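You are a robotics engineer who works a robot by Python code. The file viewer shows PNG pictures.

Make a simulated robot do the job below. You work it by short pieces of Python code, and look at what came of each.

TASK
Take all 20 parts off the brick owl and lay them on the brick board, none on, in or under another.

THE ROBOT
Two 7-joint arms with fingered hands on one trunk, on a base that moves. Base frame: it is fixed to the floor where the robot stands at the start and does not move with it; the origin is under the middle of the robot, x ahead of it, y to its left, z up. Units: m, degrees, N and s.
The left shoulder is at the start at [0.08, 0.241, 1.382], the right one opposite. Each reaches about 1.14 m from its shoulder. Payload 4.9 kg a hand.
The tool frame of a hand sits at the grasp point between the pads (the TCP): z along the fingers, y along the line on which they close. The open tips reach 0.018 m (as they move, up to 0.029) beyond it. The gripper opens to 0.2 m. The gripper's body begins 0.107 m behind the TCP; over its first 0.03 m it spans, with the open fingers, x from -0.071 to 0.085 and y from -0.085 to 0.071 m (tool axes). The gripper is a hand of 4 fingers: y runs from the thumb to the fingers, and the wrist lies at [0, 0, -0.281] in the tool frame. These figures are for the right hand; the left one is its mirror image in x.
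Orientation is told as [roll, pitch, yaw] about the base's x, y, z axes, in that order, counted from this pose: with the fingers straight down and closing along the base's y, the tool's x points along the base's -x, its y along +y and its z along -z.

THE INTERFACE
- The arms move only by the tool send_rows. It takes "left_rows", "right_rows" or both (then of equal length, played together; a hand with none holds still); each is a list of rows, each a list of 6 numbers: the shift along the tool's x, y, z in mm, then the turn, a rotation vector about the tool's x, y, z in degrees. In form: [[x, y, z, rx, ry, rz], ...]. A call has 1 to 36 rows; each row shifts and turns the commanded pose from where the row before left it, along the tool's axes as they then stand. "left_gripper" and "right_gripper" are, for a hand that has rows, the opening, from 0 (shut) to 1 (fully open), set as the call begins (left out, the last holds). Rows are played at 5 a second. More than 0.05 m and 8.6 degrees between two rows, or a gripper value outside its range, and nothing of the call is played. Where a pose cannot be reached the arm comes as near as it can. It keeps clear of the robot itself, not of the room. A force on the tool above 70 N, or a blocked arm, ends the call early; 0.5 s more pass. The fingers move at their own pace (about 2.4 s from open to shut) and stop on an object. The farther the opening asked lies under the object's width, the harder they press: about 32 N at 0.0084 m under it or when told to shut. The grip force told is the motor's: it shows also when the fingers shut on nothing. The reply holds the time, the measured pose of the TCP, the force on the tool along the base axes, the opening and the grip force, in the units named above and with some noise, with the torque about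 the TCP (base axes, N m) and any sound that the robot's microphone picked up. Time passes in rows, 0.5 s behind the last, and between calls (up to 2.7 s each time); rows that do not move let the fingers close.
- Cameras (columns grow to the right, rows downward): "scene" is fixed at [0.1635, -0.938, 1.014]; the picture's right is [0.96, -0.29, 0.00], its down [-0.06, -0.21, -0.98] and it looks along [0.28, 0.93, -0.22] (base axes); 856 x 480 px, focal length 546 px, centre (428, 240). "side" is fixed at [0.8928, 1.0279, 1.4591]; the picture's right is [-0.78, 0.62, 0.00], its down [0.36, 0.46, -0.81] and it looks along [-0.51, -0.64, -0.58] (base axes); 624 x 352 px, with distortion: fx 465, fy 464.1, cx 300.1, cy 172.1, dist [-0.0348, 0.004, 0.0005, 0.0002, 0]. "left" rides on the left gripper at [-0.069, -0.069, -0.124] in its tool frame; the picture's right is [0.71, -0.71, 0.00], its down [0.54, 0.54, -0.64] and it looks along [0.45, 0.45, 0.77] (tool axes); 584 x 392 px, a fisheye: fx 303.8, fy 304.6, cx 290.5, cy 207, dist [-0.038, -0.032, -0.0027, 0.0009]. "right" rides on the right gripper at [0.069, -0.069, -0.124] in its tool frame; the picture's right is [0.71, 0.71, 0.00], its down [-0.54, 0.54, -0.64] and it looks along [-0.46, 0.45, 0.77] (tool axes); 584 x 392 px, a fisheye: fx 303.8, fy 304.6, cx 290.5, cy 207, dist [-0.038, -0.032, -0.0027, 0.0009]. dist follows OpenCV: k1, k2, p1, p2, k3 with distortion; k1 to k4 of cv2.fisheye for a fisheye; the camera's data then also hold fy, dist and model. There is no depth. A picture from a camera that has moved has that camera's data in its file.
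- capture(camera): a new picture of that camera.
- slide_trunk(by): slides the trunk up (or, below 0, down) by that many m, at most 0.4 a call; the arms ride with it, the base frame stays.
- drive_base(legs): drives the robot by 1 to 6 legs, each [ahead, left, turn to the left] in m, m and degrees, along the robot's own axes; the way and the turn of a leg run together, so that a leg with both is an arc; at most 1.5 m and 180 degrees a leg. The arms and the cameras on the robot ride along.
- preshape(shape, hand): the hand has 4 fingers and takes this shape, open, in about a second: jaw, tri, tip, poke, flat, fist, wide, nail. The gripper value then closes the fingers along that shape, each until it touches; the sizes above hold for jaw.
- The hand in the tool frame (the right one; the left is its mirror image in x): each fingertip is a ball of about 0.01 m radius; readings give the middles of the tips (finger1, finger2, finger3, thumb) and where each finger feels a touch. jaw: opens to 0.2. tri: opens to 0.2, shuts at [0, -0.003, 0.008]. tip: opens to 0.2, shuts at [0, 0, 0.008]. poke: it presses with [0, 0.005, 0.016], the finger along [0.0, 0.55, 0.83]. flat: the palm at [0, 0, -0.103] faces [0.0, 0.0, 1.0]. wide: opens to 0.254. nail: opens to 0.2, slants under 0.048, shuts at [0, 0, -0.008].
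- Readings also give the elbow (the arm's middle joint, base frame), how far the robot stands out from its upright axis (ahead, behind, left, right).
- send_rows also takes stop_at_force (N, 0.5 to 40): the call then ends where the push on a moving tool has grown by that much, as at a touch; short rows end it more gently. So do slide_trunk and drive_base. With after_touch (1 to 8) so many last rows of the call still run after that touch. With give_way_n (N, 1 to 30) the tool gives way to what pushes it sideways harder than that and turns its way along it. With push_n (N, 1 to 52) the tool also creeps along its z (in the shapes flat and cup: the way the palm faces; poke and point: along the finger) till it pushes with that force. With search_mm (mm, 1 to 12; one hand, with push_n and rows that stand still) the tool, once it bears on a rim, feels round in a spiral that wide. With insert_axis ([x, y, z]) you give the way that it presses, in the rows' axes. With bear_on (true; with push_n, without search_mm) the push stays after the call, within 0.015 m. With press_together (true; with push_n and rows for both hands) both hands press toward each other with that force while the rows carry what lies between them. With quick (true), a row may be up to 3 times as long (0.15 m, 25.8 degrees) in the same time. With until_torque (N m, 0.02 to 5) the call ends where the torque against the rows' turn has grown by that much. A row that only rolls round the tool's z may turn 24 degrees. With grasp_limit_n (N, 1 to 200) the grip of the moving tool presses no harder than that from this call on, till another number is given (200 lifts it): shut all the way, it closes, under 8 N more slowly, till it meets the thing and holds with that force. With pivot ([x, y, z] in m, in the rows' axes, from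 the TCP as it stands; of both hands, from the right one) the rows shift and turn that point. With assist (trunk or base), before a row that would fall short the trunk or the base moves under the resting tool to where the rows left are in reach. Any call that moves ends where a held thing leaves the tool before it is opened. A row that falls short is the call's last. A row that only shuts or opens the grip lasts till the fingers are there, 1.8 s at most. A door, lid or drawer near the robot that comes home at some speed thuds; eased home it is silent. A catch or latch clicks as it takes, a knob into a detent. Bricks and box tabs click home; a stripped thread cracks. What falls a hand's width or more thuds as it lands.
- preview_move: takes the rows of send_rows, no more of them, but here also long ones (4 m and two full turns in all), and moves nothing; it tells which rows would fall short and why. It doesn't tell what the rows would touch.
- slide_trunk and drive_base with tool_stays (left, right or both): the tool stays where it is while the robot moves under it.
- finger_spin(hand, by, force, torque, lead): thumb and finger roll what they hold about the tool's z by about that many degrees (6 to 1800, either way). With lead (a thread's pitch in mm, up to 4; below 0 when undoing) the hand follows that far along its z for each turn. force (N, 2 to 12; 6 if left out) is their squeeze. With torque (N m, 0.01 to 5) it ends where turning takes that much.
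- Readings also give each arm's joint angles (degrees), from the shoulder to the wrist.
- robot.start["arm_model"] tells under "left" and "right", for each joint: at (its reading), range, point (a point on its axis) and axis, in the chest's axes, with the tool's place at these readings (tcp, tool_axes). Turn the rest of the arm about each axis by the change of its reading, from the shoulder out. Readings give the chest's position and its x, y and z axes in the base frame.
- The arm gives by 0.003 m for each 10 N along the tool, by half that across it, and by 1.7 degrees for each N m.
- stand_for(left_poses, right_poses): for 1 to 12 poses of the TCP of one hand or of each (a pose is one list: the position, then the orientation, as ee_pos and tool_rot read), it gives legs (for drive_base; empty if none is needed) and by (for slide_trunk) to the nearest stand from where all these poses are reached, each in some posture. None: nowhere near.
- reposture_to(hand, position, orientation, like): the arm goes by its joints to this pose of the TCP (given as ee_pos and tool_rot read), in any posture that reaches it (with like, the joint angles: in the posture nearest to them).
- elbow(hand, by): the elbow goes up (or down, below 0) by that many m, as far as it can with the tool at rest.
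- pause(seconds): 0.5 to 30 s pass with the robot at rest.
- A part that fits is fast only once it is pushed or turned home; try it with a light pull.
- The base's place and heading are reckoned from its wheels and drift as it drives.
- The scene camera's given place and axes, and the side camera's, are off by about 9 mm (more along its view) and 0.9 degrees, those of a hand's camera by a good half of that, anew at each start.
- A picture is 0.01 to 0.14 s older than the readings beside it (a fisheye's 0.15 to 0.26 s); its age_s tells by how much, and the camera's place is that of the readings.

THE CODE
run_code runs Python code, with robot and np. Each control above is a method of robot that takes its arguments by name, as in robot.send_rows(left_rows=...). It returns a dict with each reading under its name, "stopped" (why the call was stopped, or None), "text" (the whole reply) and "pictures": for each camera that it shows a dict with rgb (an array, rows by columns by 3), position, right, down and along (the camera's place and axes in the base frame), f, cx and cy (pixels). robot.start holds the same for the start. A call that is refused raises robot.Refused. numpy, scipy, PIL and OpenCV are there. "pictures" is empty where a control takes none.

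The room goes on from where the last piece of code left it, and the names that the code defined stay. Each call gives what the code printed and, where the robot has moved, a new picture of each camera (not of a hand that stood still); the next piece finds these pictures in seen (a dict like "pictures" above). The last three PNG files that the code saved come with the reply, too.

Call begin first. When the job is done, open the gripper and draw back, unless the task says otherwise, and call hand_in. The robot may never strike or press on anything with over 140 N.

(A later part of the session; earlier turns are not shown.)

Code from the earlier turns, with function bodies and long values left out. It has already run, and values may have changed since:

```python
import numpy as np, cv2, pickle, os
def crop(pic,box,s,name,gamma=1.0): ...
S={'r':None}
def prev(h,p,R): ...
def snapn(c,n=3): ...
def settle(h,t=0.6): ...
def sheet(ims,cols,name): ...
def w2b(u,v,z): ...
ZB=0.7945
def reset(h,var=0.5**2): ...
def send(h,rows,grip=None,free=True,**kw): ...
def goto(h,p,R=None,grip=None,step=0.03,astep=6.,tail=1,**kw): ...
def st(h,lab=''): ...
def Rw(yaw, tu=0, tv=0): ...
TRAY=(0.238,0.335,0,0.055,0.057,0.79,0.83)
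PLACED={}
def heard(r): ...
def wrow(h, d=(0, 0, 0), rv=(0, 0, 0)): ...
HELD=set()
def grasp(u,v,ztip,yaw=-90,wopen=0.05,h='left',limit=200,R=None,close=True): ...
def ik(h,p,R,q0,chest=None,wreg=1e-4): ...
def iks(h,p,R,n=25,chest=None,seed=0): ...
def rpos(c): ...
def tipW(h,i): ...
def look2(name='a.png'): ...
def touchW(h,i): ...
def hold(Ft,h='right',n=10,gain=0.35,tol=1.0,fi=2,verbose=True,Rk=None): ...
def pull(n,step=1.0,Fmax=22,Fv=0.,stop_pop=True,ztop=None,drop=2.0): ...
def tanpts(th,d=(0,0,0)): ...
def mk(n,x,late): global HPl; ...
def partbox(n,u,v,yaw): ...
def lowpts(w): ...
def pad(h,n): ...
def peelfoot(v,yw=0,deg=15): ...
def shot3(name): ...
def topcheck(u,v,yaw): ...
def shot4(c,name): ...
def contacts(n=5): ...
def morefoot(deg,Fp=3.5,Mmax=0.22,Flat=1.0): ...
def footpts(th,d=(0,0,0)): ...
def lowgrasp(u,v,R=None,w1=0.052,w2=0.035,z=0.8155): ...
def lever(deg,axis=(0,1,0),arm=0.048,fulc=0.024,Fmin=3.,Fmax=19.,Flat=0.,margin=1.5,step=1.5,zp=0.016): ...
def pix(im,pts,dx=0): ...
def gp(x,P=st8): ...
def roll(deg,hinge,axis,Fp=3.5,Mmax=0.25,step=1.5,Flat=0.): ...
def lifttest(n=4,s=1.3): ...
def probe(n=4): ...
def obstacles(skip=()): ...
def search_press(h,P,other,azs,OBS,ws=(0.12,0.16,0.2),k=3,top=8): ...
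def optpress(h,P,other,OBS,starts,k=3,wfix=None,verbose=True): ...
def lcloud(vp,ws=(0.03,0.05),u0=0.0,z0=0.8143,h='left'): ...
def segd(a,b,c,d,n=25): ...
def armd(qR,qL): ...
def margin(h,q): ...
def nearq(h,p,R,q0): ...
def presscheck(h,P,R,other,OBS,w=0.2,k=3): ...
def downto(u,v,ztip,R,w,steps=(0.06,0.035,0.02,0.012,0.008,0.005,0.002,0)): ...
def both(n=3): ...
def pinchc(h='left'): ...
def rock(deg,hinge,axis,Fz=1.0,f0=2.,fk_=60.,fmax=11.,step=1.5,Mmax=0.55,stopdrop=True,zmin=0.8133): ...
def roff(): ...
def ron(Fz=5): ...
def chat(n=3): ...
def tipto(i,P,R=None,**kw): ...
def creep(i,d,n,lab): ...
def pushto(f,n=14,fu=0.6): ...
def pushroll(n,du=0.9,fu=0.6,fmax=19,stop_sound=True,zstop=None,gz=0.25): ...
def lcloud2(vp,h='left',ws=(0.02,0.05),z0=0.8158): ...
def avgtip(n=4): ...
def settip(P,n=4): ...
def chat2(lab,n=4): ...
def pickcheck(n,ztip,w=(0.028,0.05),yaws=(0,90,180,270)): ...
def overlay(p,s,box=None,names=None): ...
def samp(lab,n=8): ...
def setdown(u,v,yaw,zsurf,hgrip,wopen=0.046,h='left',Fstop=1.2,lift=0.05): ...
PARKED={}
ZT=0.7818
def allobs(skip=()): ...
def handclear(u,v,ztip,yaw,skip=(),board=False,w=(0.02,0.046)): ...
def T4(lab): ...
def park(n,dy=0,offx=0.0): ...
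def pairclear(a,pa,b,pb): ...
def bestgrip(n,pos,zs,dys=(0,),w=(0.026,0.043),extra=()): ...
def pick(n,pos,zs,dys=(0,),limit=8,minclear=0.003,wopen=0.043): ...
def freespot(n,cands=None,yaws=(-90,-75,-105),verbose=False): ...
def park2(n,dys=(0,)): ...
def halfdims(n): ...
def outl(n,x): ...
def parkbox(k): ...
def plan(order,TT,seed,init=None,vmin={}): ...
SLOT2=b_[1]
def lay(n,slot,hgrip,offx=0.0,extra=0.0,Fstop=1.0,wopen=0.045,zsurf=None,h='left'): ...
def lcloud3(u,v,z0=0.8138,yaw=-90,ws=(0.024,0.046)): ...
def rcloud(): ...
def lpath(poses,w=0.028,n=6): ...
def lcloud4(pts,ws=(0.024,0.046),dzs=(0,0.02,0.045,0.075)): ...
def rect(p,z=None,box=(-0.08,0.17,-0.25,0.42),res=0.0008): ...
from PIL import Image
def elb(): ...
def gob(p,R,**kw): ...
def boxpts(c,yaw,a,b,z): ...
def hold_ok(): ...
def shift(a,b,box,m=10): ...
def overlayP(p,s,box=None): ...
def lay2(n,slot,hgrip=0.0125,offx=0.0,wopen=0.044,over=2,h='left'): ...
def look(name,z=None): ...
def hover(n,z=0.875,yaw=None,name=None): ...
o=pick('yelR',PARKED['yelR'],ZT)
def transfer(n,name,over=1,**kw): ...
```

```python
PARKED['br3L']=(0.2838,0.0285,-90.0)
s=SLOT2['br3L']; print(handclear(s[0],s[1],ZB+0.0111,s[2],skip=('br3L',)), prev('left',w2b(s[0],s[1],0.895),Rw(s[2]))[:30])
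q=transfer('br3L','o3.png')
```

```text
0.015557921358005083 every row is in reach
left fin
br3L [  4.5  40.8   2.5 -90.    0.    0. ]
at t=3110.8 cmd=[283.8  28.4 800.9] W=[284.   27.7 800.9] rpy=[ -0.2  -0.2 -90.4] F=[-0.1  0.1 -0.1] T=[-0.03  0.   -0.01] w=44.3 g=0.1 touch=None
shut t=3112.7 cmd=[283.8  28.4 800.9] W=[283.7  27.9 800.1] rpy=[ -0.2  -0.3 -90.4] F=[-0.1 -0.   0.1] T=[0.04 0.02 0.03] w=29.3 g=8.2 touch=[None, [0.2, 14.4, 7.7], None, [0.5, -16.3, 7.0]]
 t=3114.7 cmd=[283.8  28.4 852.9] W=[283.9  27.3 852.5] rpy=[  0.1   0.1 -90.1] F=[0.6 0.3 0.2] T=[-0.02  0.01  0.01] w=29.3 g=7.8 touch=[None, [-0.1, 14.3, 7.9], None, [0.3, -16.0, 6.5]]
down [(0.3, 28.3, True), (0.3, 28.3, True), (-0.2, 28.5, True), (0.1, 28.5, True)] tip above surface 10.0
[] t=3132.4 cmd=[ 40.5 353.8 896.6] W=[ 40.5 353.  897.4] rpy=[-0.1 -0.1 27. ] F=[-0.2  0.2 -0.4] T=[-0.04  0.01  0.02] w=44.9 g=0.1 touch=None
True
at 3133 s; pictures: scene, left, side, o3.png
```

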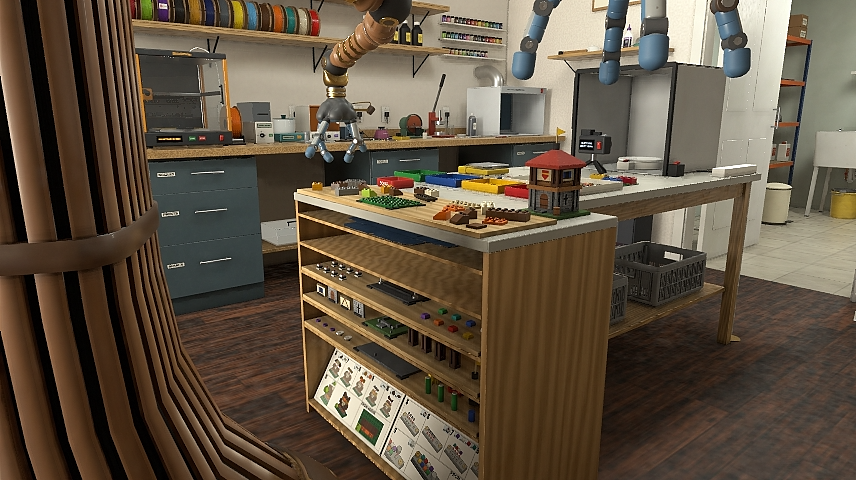

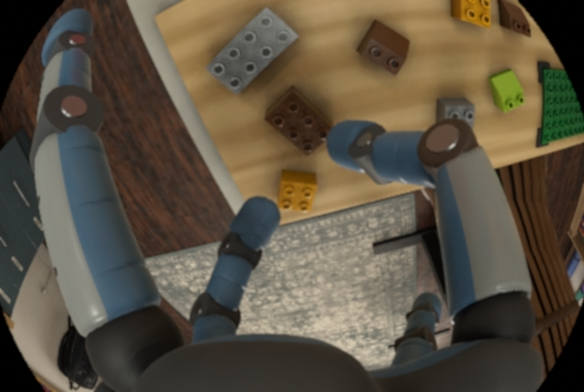

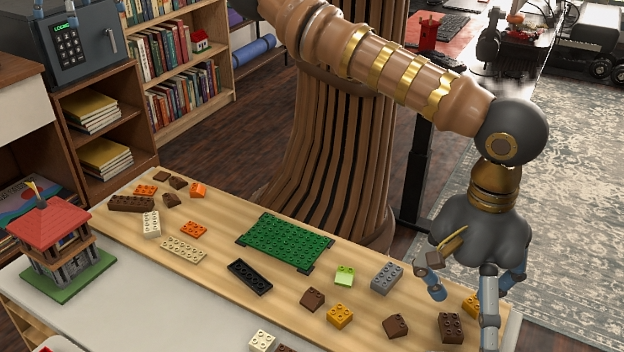

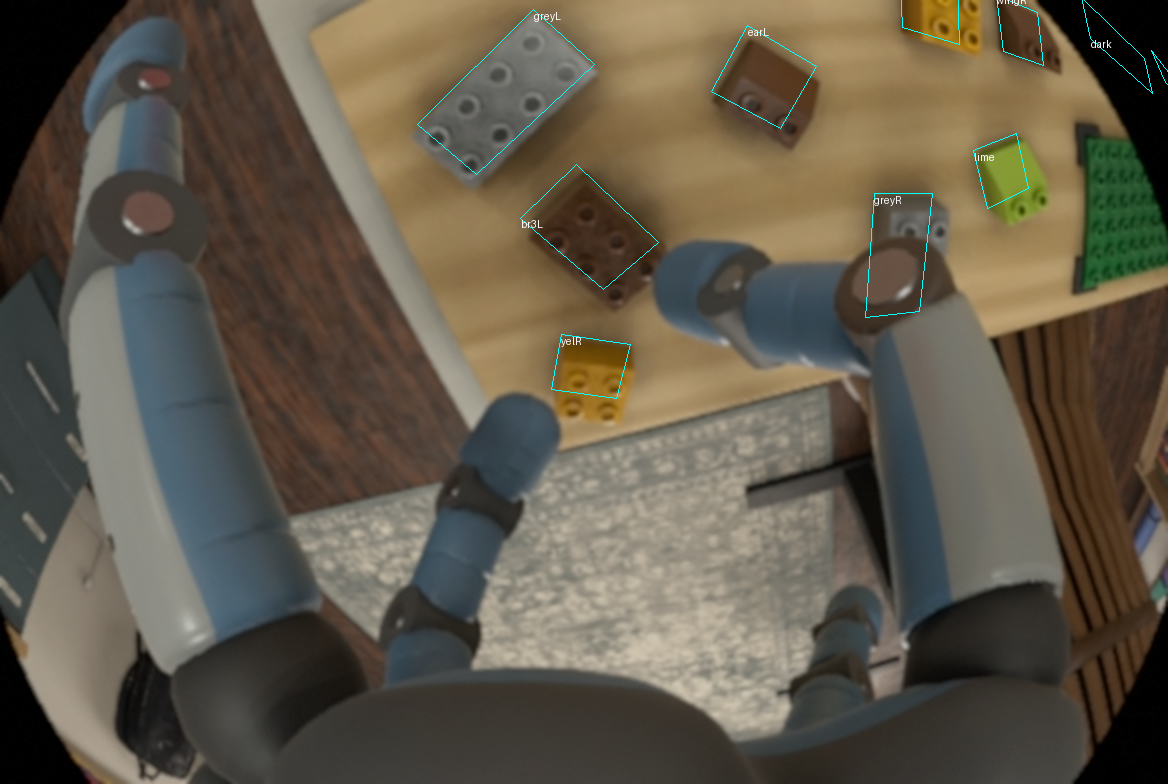

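```python
q=hover('cr2',name='o4.png')
print(bestgrip('cr2',PARKED['cr2'],ZT)); print(TRAY)
Image.fromarray(rect(q,ZT,(0.12,0.34,0.05,0.44),0.0004)).save('o5.png')
s=SLOT2['cr2']; print(handclear(s[0],s[1],ZB+0.0111,s[2],skip=('cr2',)), prev('left',w2b(s[0],s[1],0.895),Rw(s[2]))[:30])
```

```text
(np.float64(0.004499999999999957), np.float64(0.015425824035672508), np.float64(0.002499999999999957), -90, 0, 0, array([0.215 , 0.1   , 0.7943]))
(0.238, 0.335, 0, 0.055, 0.057, 0.79, 0.83)
0.016945902451205294 every row is in reach
left fin
at 3139 s; pictures: scene, left, side, o4.png, o5.png
```

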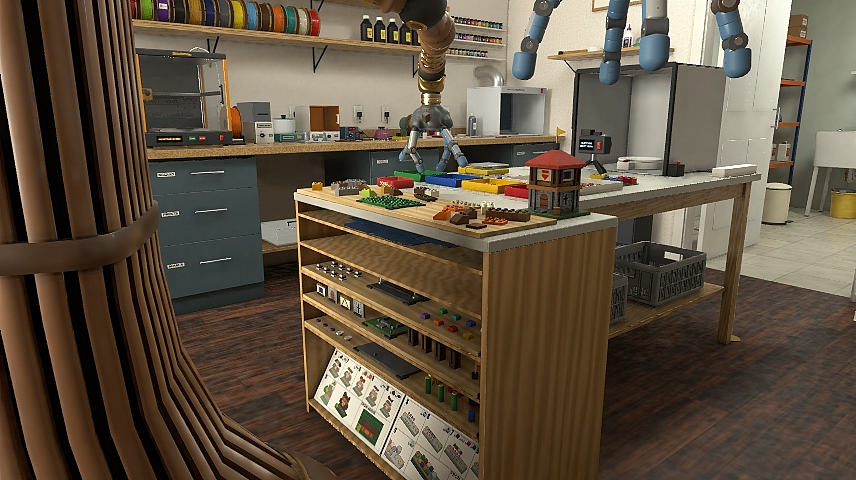

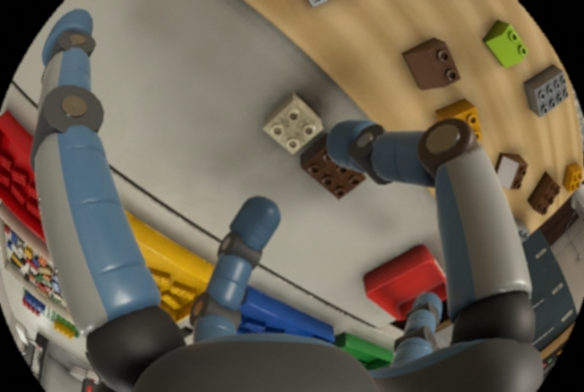

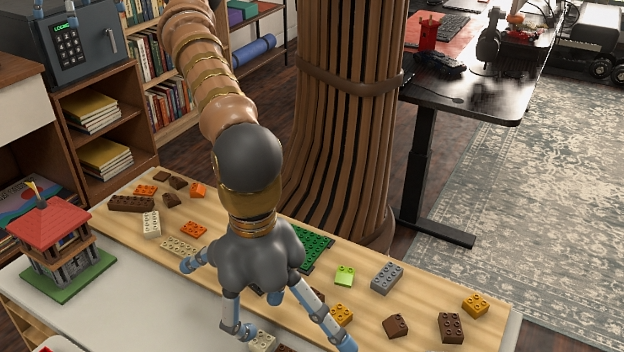

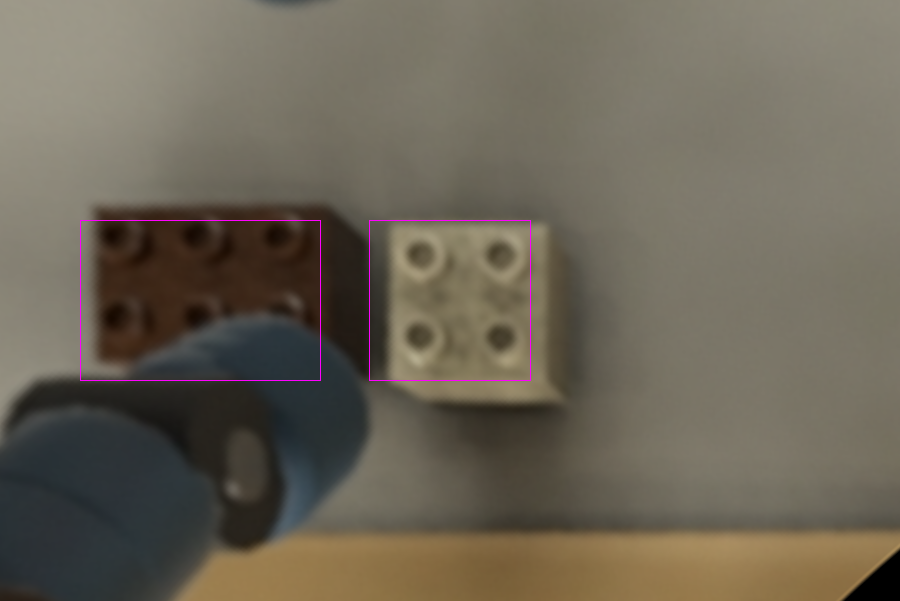

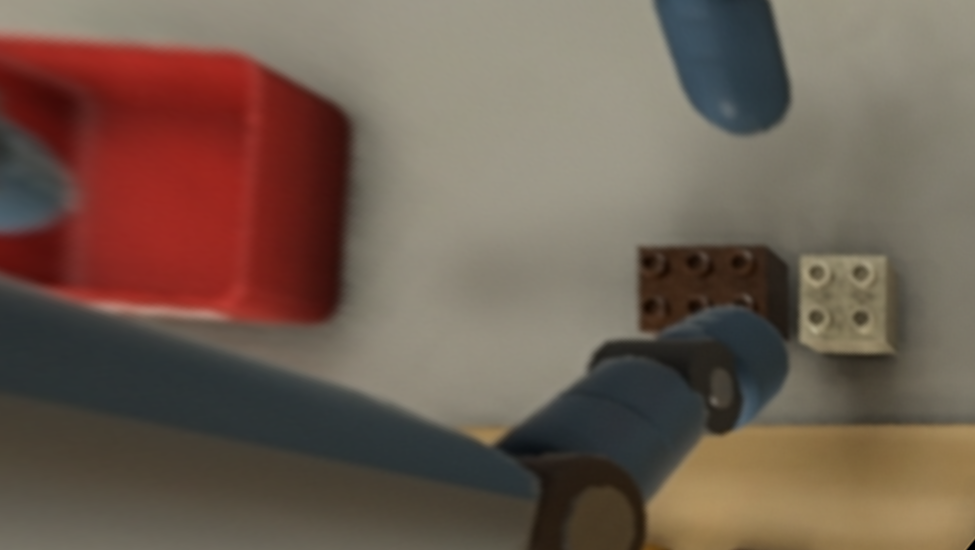

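```python
PARKED['cr2']=(0.2153,0.0968,-90.0); PARKED['br3R']=(0.2182,0.1478,-90.0)
q=transfer('cr2','o6.png')
```

```text
cr2 [  4.5  15.8   2.5 -90.    0.    0. ]
at t=3146.4 cmd=[215.2  96.9 800.9] W=[214.5  97.3 801. ] rpy=[  0.1  -0.3 -89.9] F=[ 0.5 -0.1  0. ] T=[ 0.02 -0.01  0.01] w=45.0 g=0.2 touch=None
shut t=3148.3 cmd=[215.2  96.9 800.9] W=[214.7  97.2 801.1] rpy=[  0.1  -0.2 -89.9] F=[ 0.  -0.1  0.2] T=[-0.01 -0.05  0.01] w=29.5 g=7.9 touch=[None, [-0.1, 15.0, 7.0], None, [-0.1, -17.2, 6.6]]
 t=3151.1 cmd=[215.2  96.9 852.9] W=[215.7  97.6 852.9] rpy=[ -0.1   0.1 -89.9] F=[ 0.1 -0.2  0.1] T=[ 0.    0.   -0.01] w=29.1 g=7.5 touch=[None, [-0.5, 14.2, 8.2], None, [0.3, -16.6, 6.8]]
down [(-0.1, 29.1, True), (-0.1, 29.3, True), (-0.2, 29.3, True), (-0.0, 29.3, True)] tip above surface 10.9
[] t=3168.6 cmd=[  -3.5 -201.2  896.3] W=[  -4.6 -201.8  895.2] rpy=[   0.    -0.  -129.4] F=[-0.6 -0.5 -0.1] T=[ 0.   -0.02  0.  ] w=42.6 g=0.1 touch=None
True
at 3169 s; pictures: scene, left, side, o6.png
```

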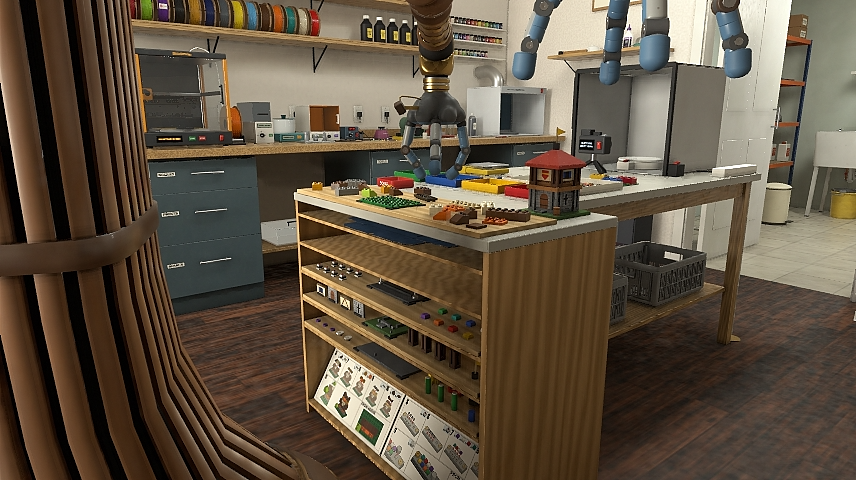

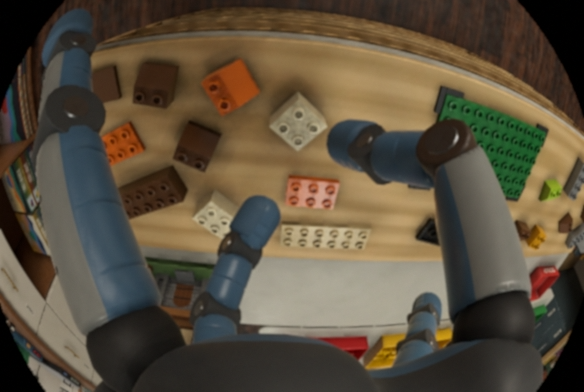

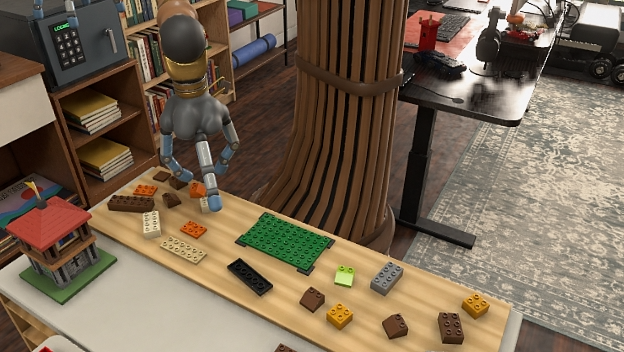

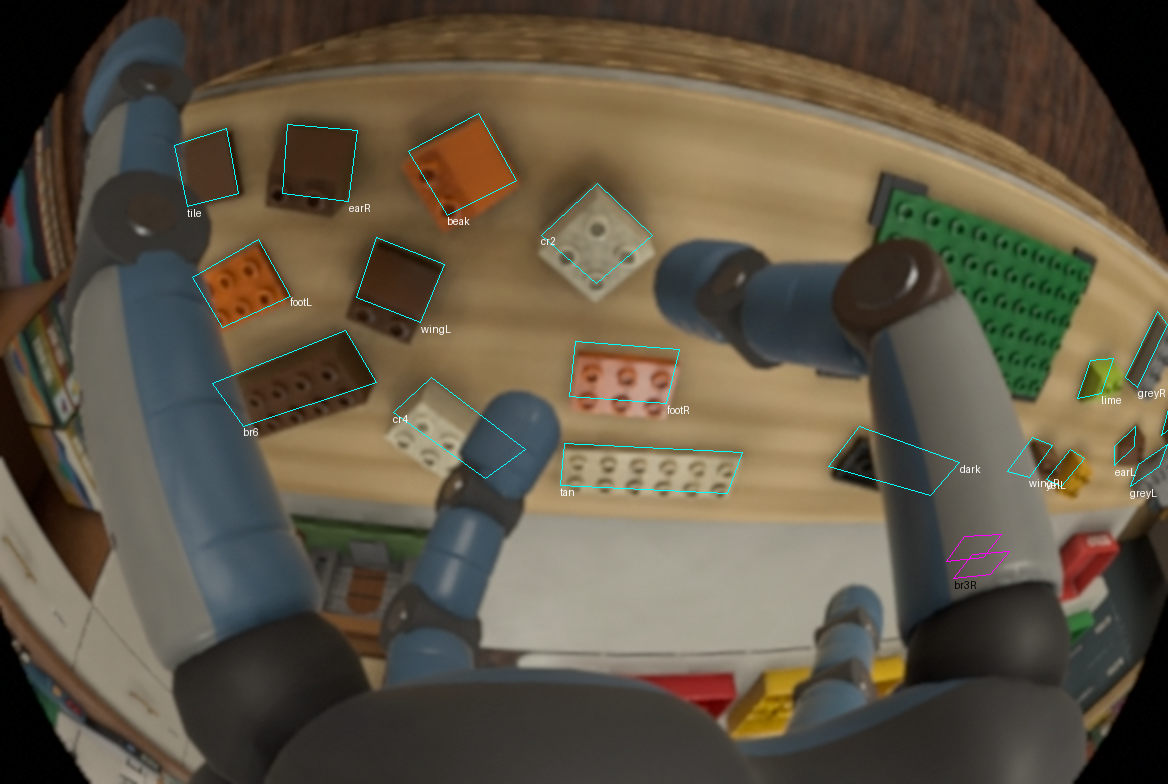

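```python
TRAY=(0.2525,0.349,0,0.05,0.053,0.78,0.83)
for off in (0.006,0.008,0.010):
    for y in (-90,-85,-82,-78):
        u,v,_=PARKED['br3R']
        print(off,y,'%.1f'%(handclear(u,v-off,ZT+0.0111,y,skip=('br3R',),board=True,w=(0.026,0.043))*1000),end=' | ')
    print()
goto('left',w2b(0.2182,0.14,0.895),Rw(-82),step=0.025,astep=7); goto('left',w2b(0.2182,0.14,0.86),Rw(-82),step=0.015); settle('left',0.5); q=snapn('left',3)
sheet([Image.fromarray(rect(q,z,(0.14,0.34,0.08,0.40),0.0004)) for z in (ZT,ZT+0.0192)],2,'o7.png')
```

```text
0.006 -90 -3.8 | 0.006 -85 -3.2 | 0.006 -82 -1.3 | 0.006 -78 6.6 | 
0.008 -90 -1.8 | 0.008 -85 -1.2 | 0.008 -82 0.5 | 0.008 -78 7.9 | 
0.01 -90 0.2 | 0.01 -85 0.8 | 0.01 -82 2.4 | 0.01 -78 8.1 |
at 3175 s; pictures: scene, left, side, o7.png
```

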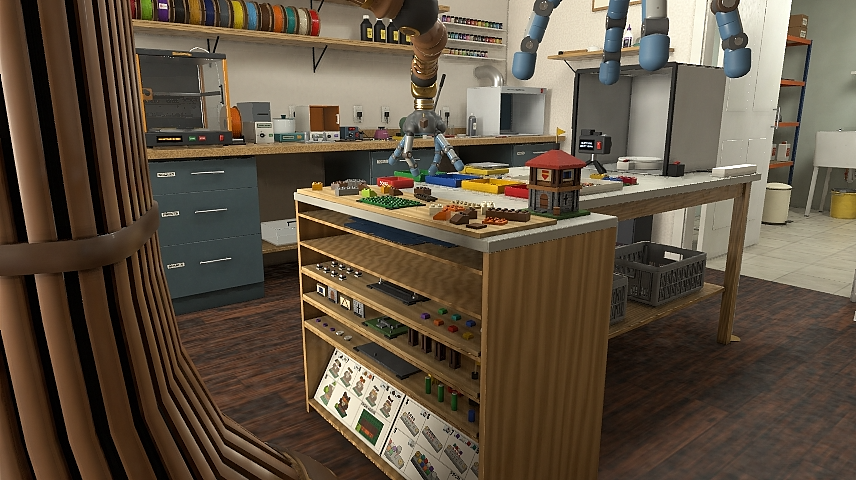

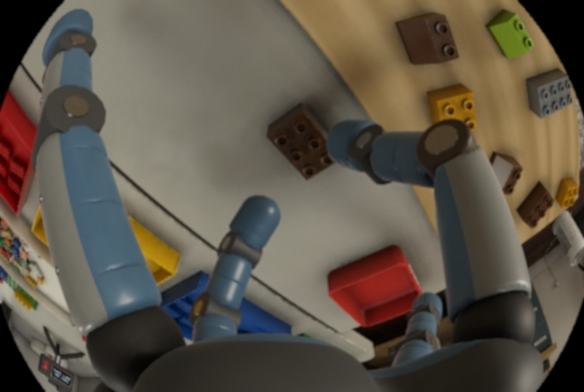

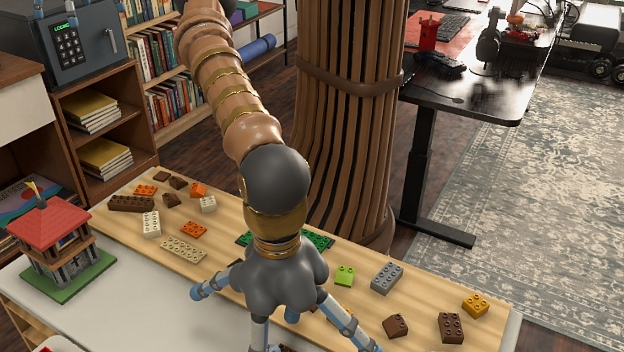

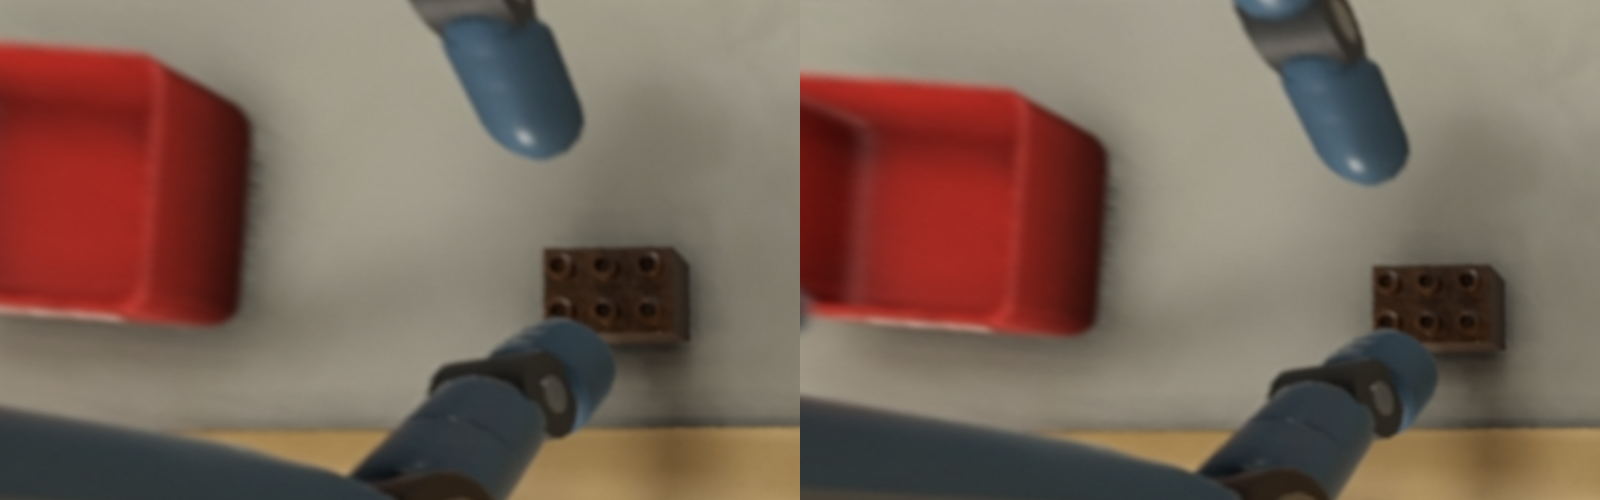

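```python
reset('left')
ok=grasp(0.2182,0.1478-0.007,ZT+0.0125,yaw=-80,wopen=0.043,limit=8)
if ok:
    send('left',[wrow('left',(0,0,4))]*3+[wrow('left',(0,0,10))]*4+[[0]*6]*2,free=False); st('left')
q,s1=shot4((0.2182,0.145,ZT+0.06),'o8.png')
s=SLOT2['br3R']; print(handclear(s[0],s[1],ZB+0.0111,s[2],skip=('br3R',)), prev('left',w2b(s[0],s[1],0.895),Rw(s[2]))[:30])
```

```text
at t=3181.8 cmd=[218.1 140.7 801. ] W=[217.5 139.8 801.6] rpy=[  0.1  -0.2 -79.9] F=[-0.6 -0.2  0.2] T=[ 0.01  0.01 -0.03] w=42.6 g=0.0 touch=None
shut t=3183.7 cmd=[218.1 140.7 801. ] W=[217.5 140.  801.7] rpy=[  0.1  -0.2 -79.9] F=[-0.1  0.1  0.2] T=[0.   0.01 0.03] w=28.5 g=8.4 touch=[None, [0.7, 15.9, 8.2], None, [-0.3, -16.8, 8.0]]
 t=3185.7 cmd=[218.1 140.7 853. ] W=[217.8 138.5 852.8] rpy=[ -0.2   0.2 -79.8] F=[-0.   0.   0.2] T=[ 0.01 -0.03  0.01] w=28.5 g=7.6 touch=[None, [1.0, 15.9, 8.4], None, [-0.7, -16.0, 8.1]]
0.014211695986938142 every row is in reach
left fin
at 3186 s; pictures: scene, left, side, o8.png
```

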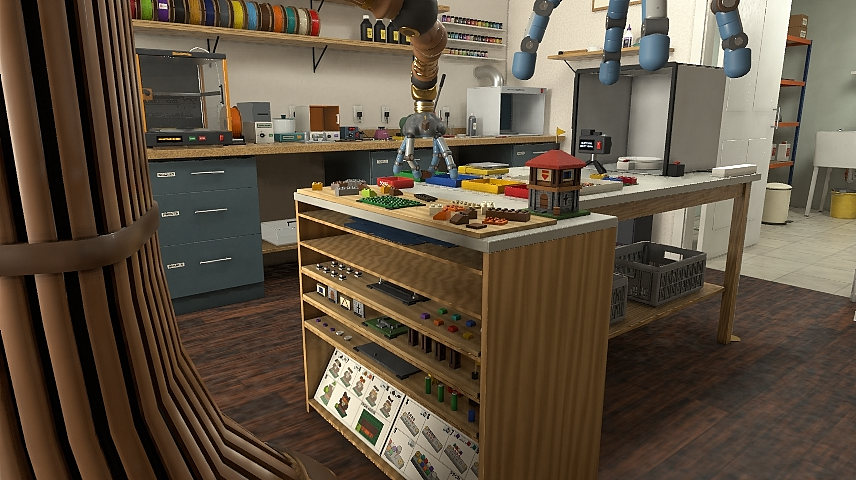

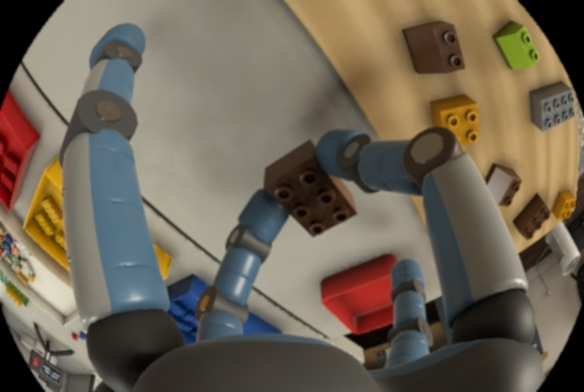

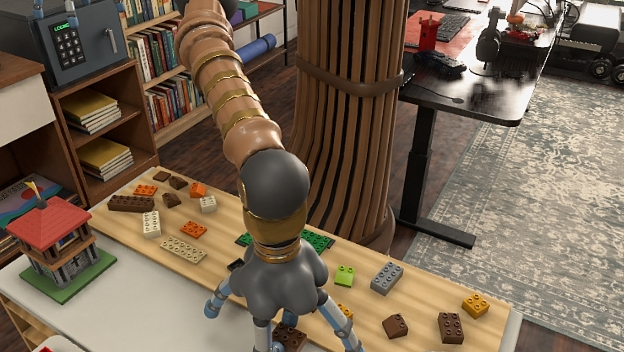

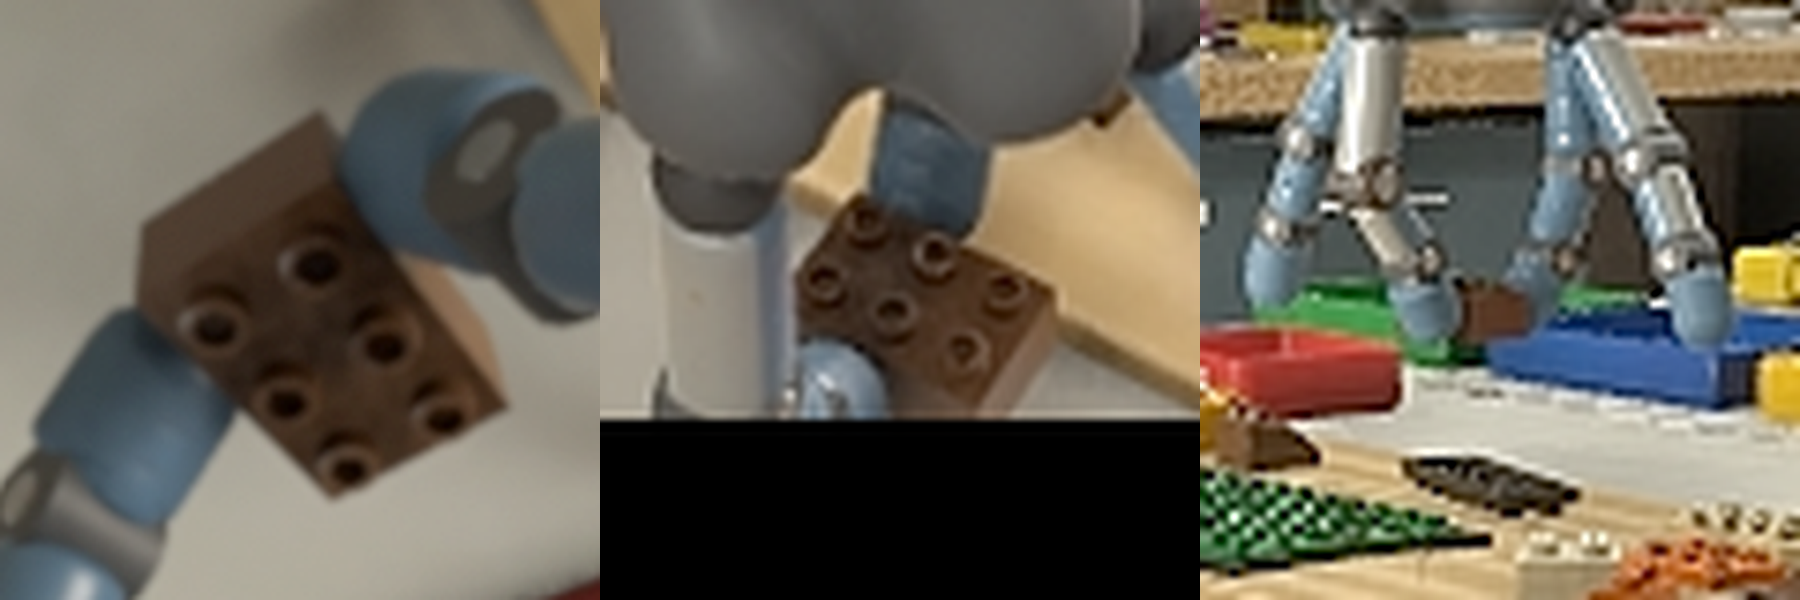

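```python
print(lay2('br3R',SLOT2['br3R'],hgrip=0.0111,offx=0.003,over=1))
PLACED['br3R']=np.array([-0.009,0.2925,-110.0])
q=look('o9.png'); print(len(PLACED),PARKED,HELD)
```

```text
down [(-0.1, 28.7, True), (0.1, 29.4, True), (-0.4, 29.4, True), (-0.4, 29.4, True)] tip above surface 9.7
[] t=3201.9 cmd=[ -9.9 286.  896.8] W=[ -9.3 285.4 897.9] rpy=[   0.1    0.  -105.2] F=[ 0.3 -0.2 -0.5] T=[ 0.02  0.   -0.03] w=44.2 g=0.0 touch=None
True
20 {} set()
at 3202 s; pictures: scene, left, side, o9.png
```

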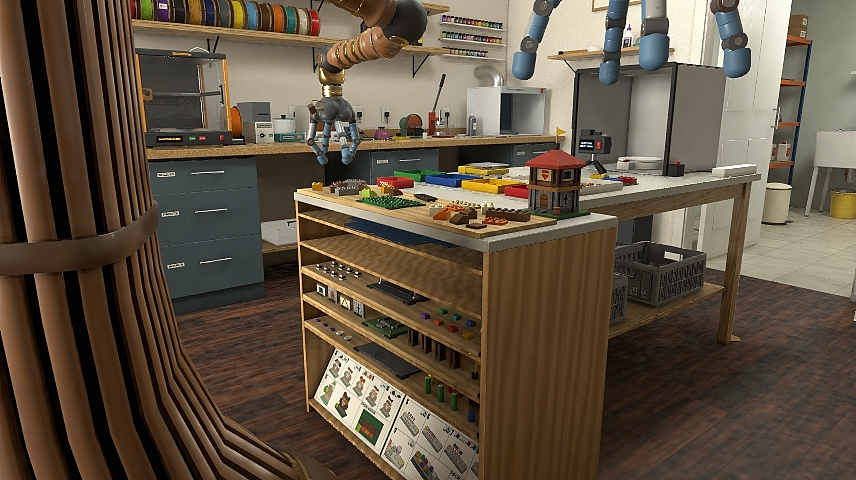

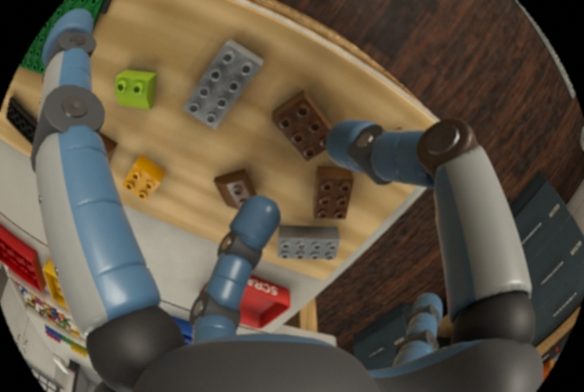

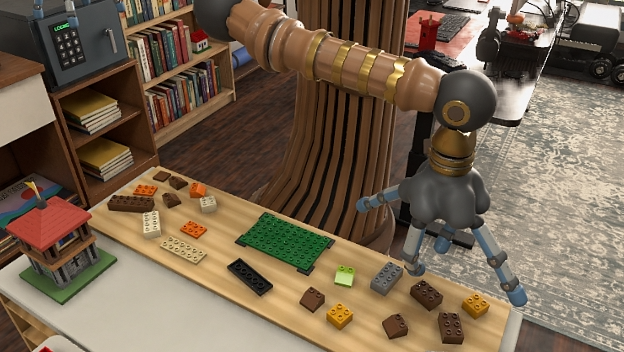

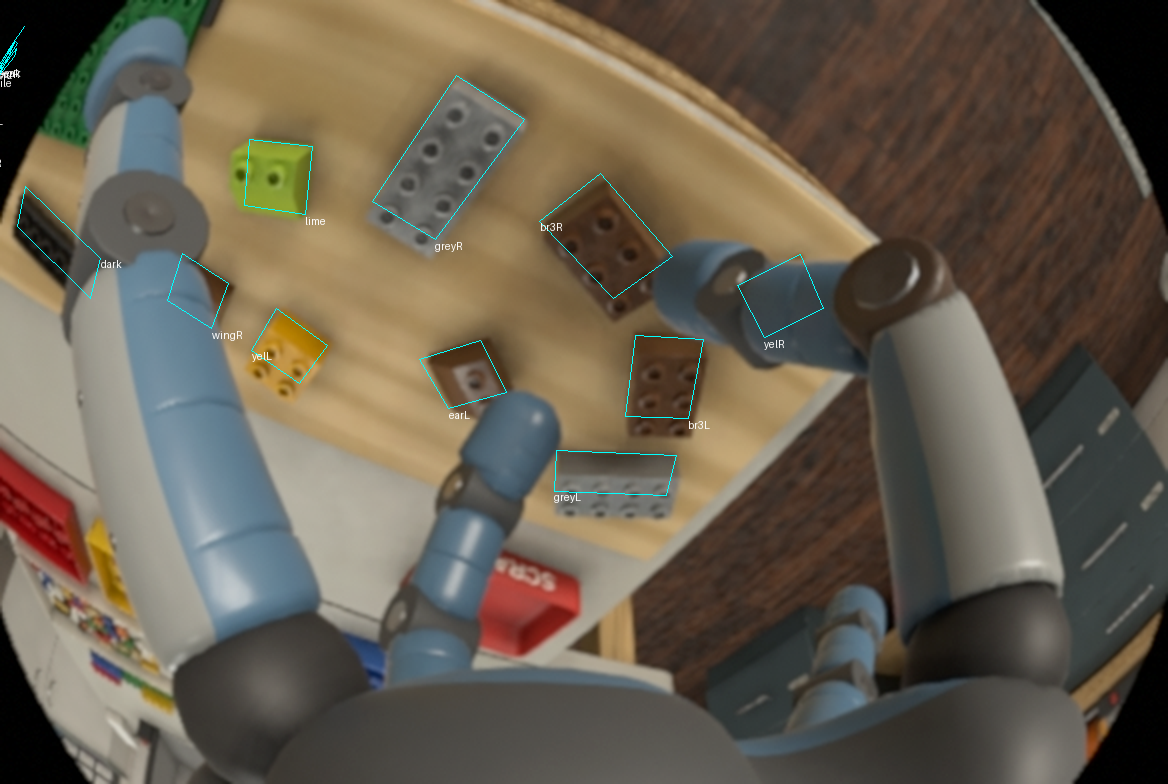

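```python
goto('left',w2b(0.0,0.28,0.99),Rw(-45),step=0.025)
send('left',[[0]*6]*10,grip=1.0)
goto('left',w2b(0.06,0.22,1.0),Rw(45),step=0.025); settle('left',0.6); qL=snapn('left',4)
goto('left',w2b(0.06,-0.2,1.02),Rw(45),step=0.025); settle('left',0.6); qR=snapn('left',4); elb()
box=(-0.09,0.18,-0.44,0.44)
sheet([Image.fromarray(rect(qL,ZB+0.008,box,0.0006)),Image.fromarray(rect(qR,ZB+0.008,box,0.0006))],1,'p1.png')
goto('left',w2b(-0.15,0.15,1.05),Rw(20),step=0.025); settle('left',0.6); elb()
sA=snapn('side',5); cA=snapn('scene',5)
r=settle('left',30); print(heard(r))
sB=snapn('side',5); cB=snapn('scene',5)
d=np.abs(np.asarray(sA['rgb'],float)-np.asarray(sB['rgb'],float)).mean(2); print('side diff',d[160:,80:520].max(),d[160:,80:520].mean())
d=np.abs(np.asarray(cA['rgb'],float)-np.asarray(cB['rgb'],float)).mean(2); print('scene diff',d[170:240,290:600].max(),d[170:240,290:600].mean())
s0=robot.start['pictures']
sheet([crop(s0['scene'],(280,110,780,260),3,None),crop(cB,(280,110,780,260),3,None)],1,'p2.png')
sheet([crop(s0['side'],(0,130,560,352),2.5,None),crop(sB,(0,130,560,352),2.5,None)],1,'p3.png')
```

```text
elbow [ 0.421 -0.058  1.396] W [-0.249 -0.467  1.396] J [-45.6, 94.0, 102.1, 114.1, -88.3, -77.3, 87.3] trunk [-0.39, 0.45]
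  elbow [0.528 0.216 1.371] W [-0.052 -0.249  1.371] J [-7.4, 89.6, 98.1, 137.7, -83.6, -85.0, -0.2] trunk [-0.397, 0.443]
[]
side diff 8.666666666666666 0.39876104797979794
scene diff 2.6666666666666665 0.39015360983102915
at 3252 s; pictures: scene, left, side, p1.png, p2.png, p3.png
```

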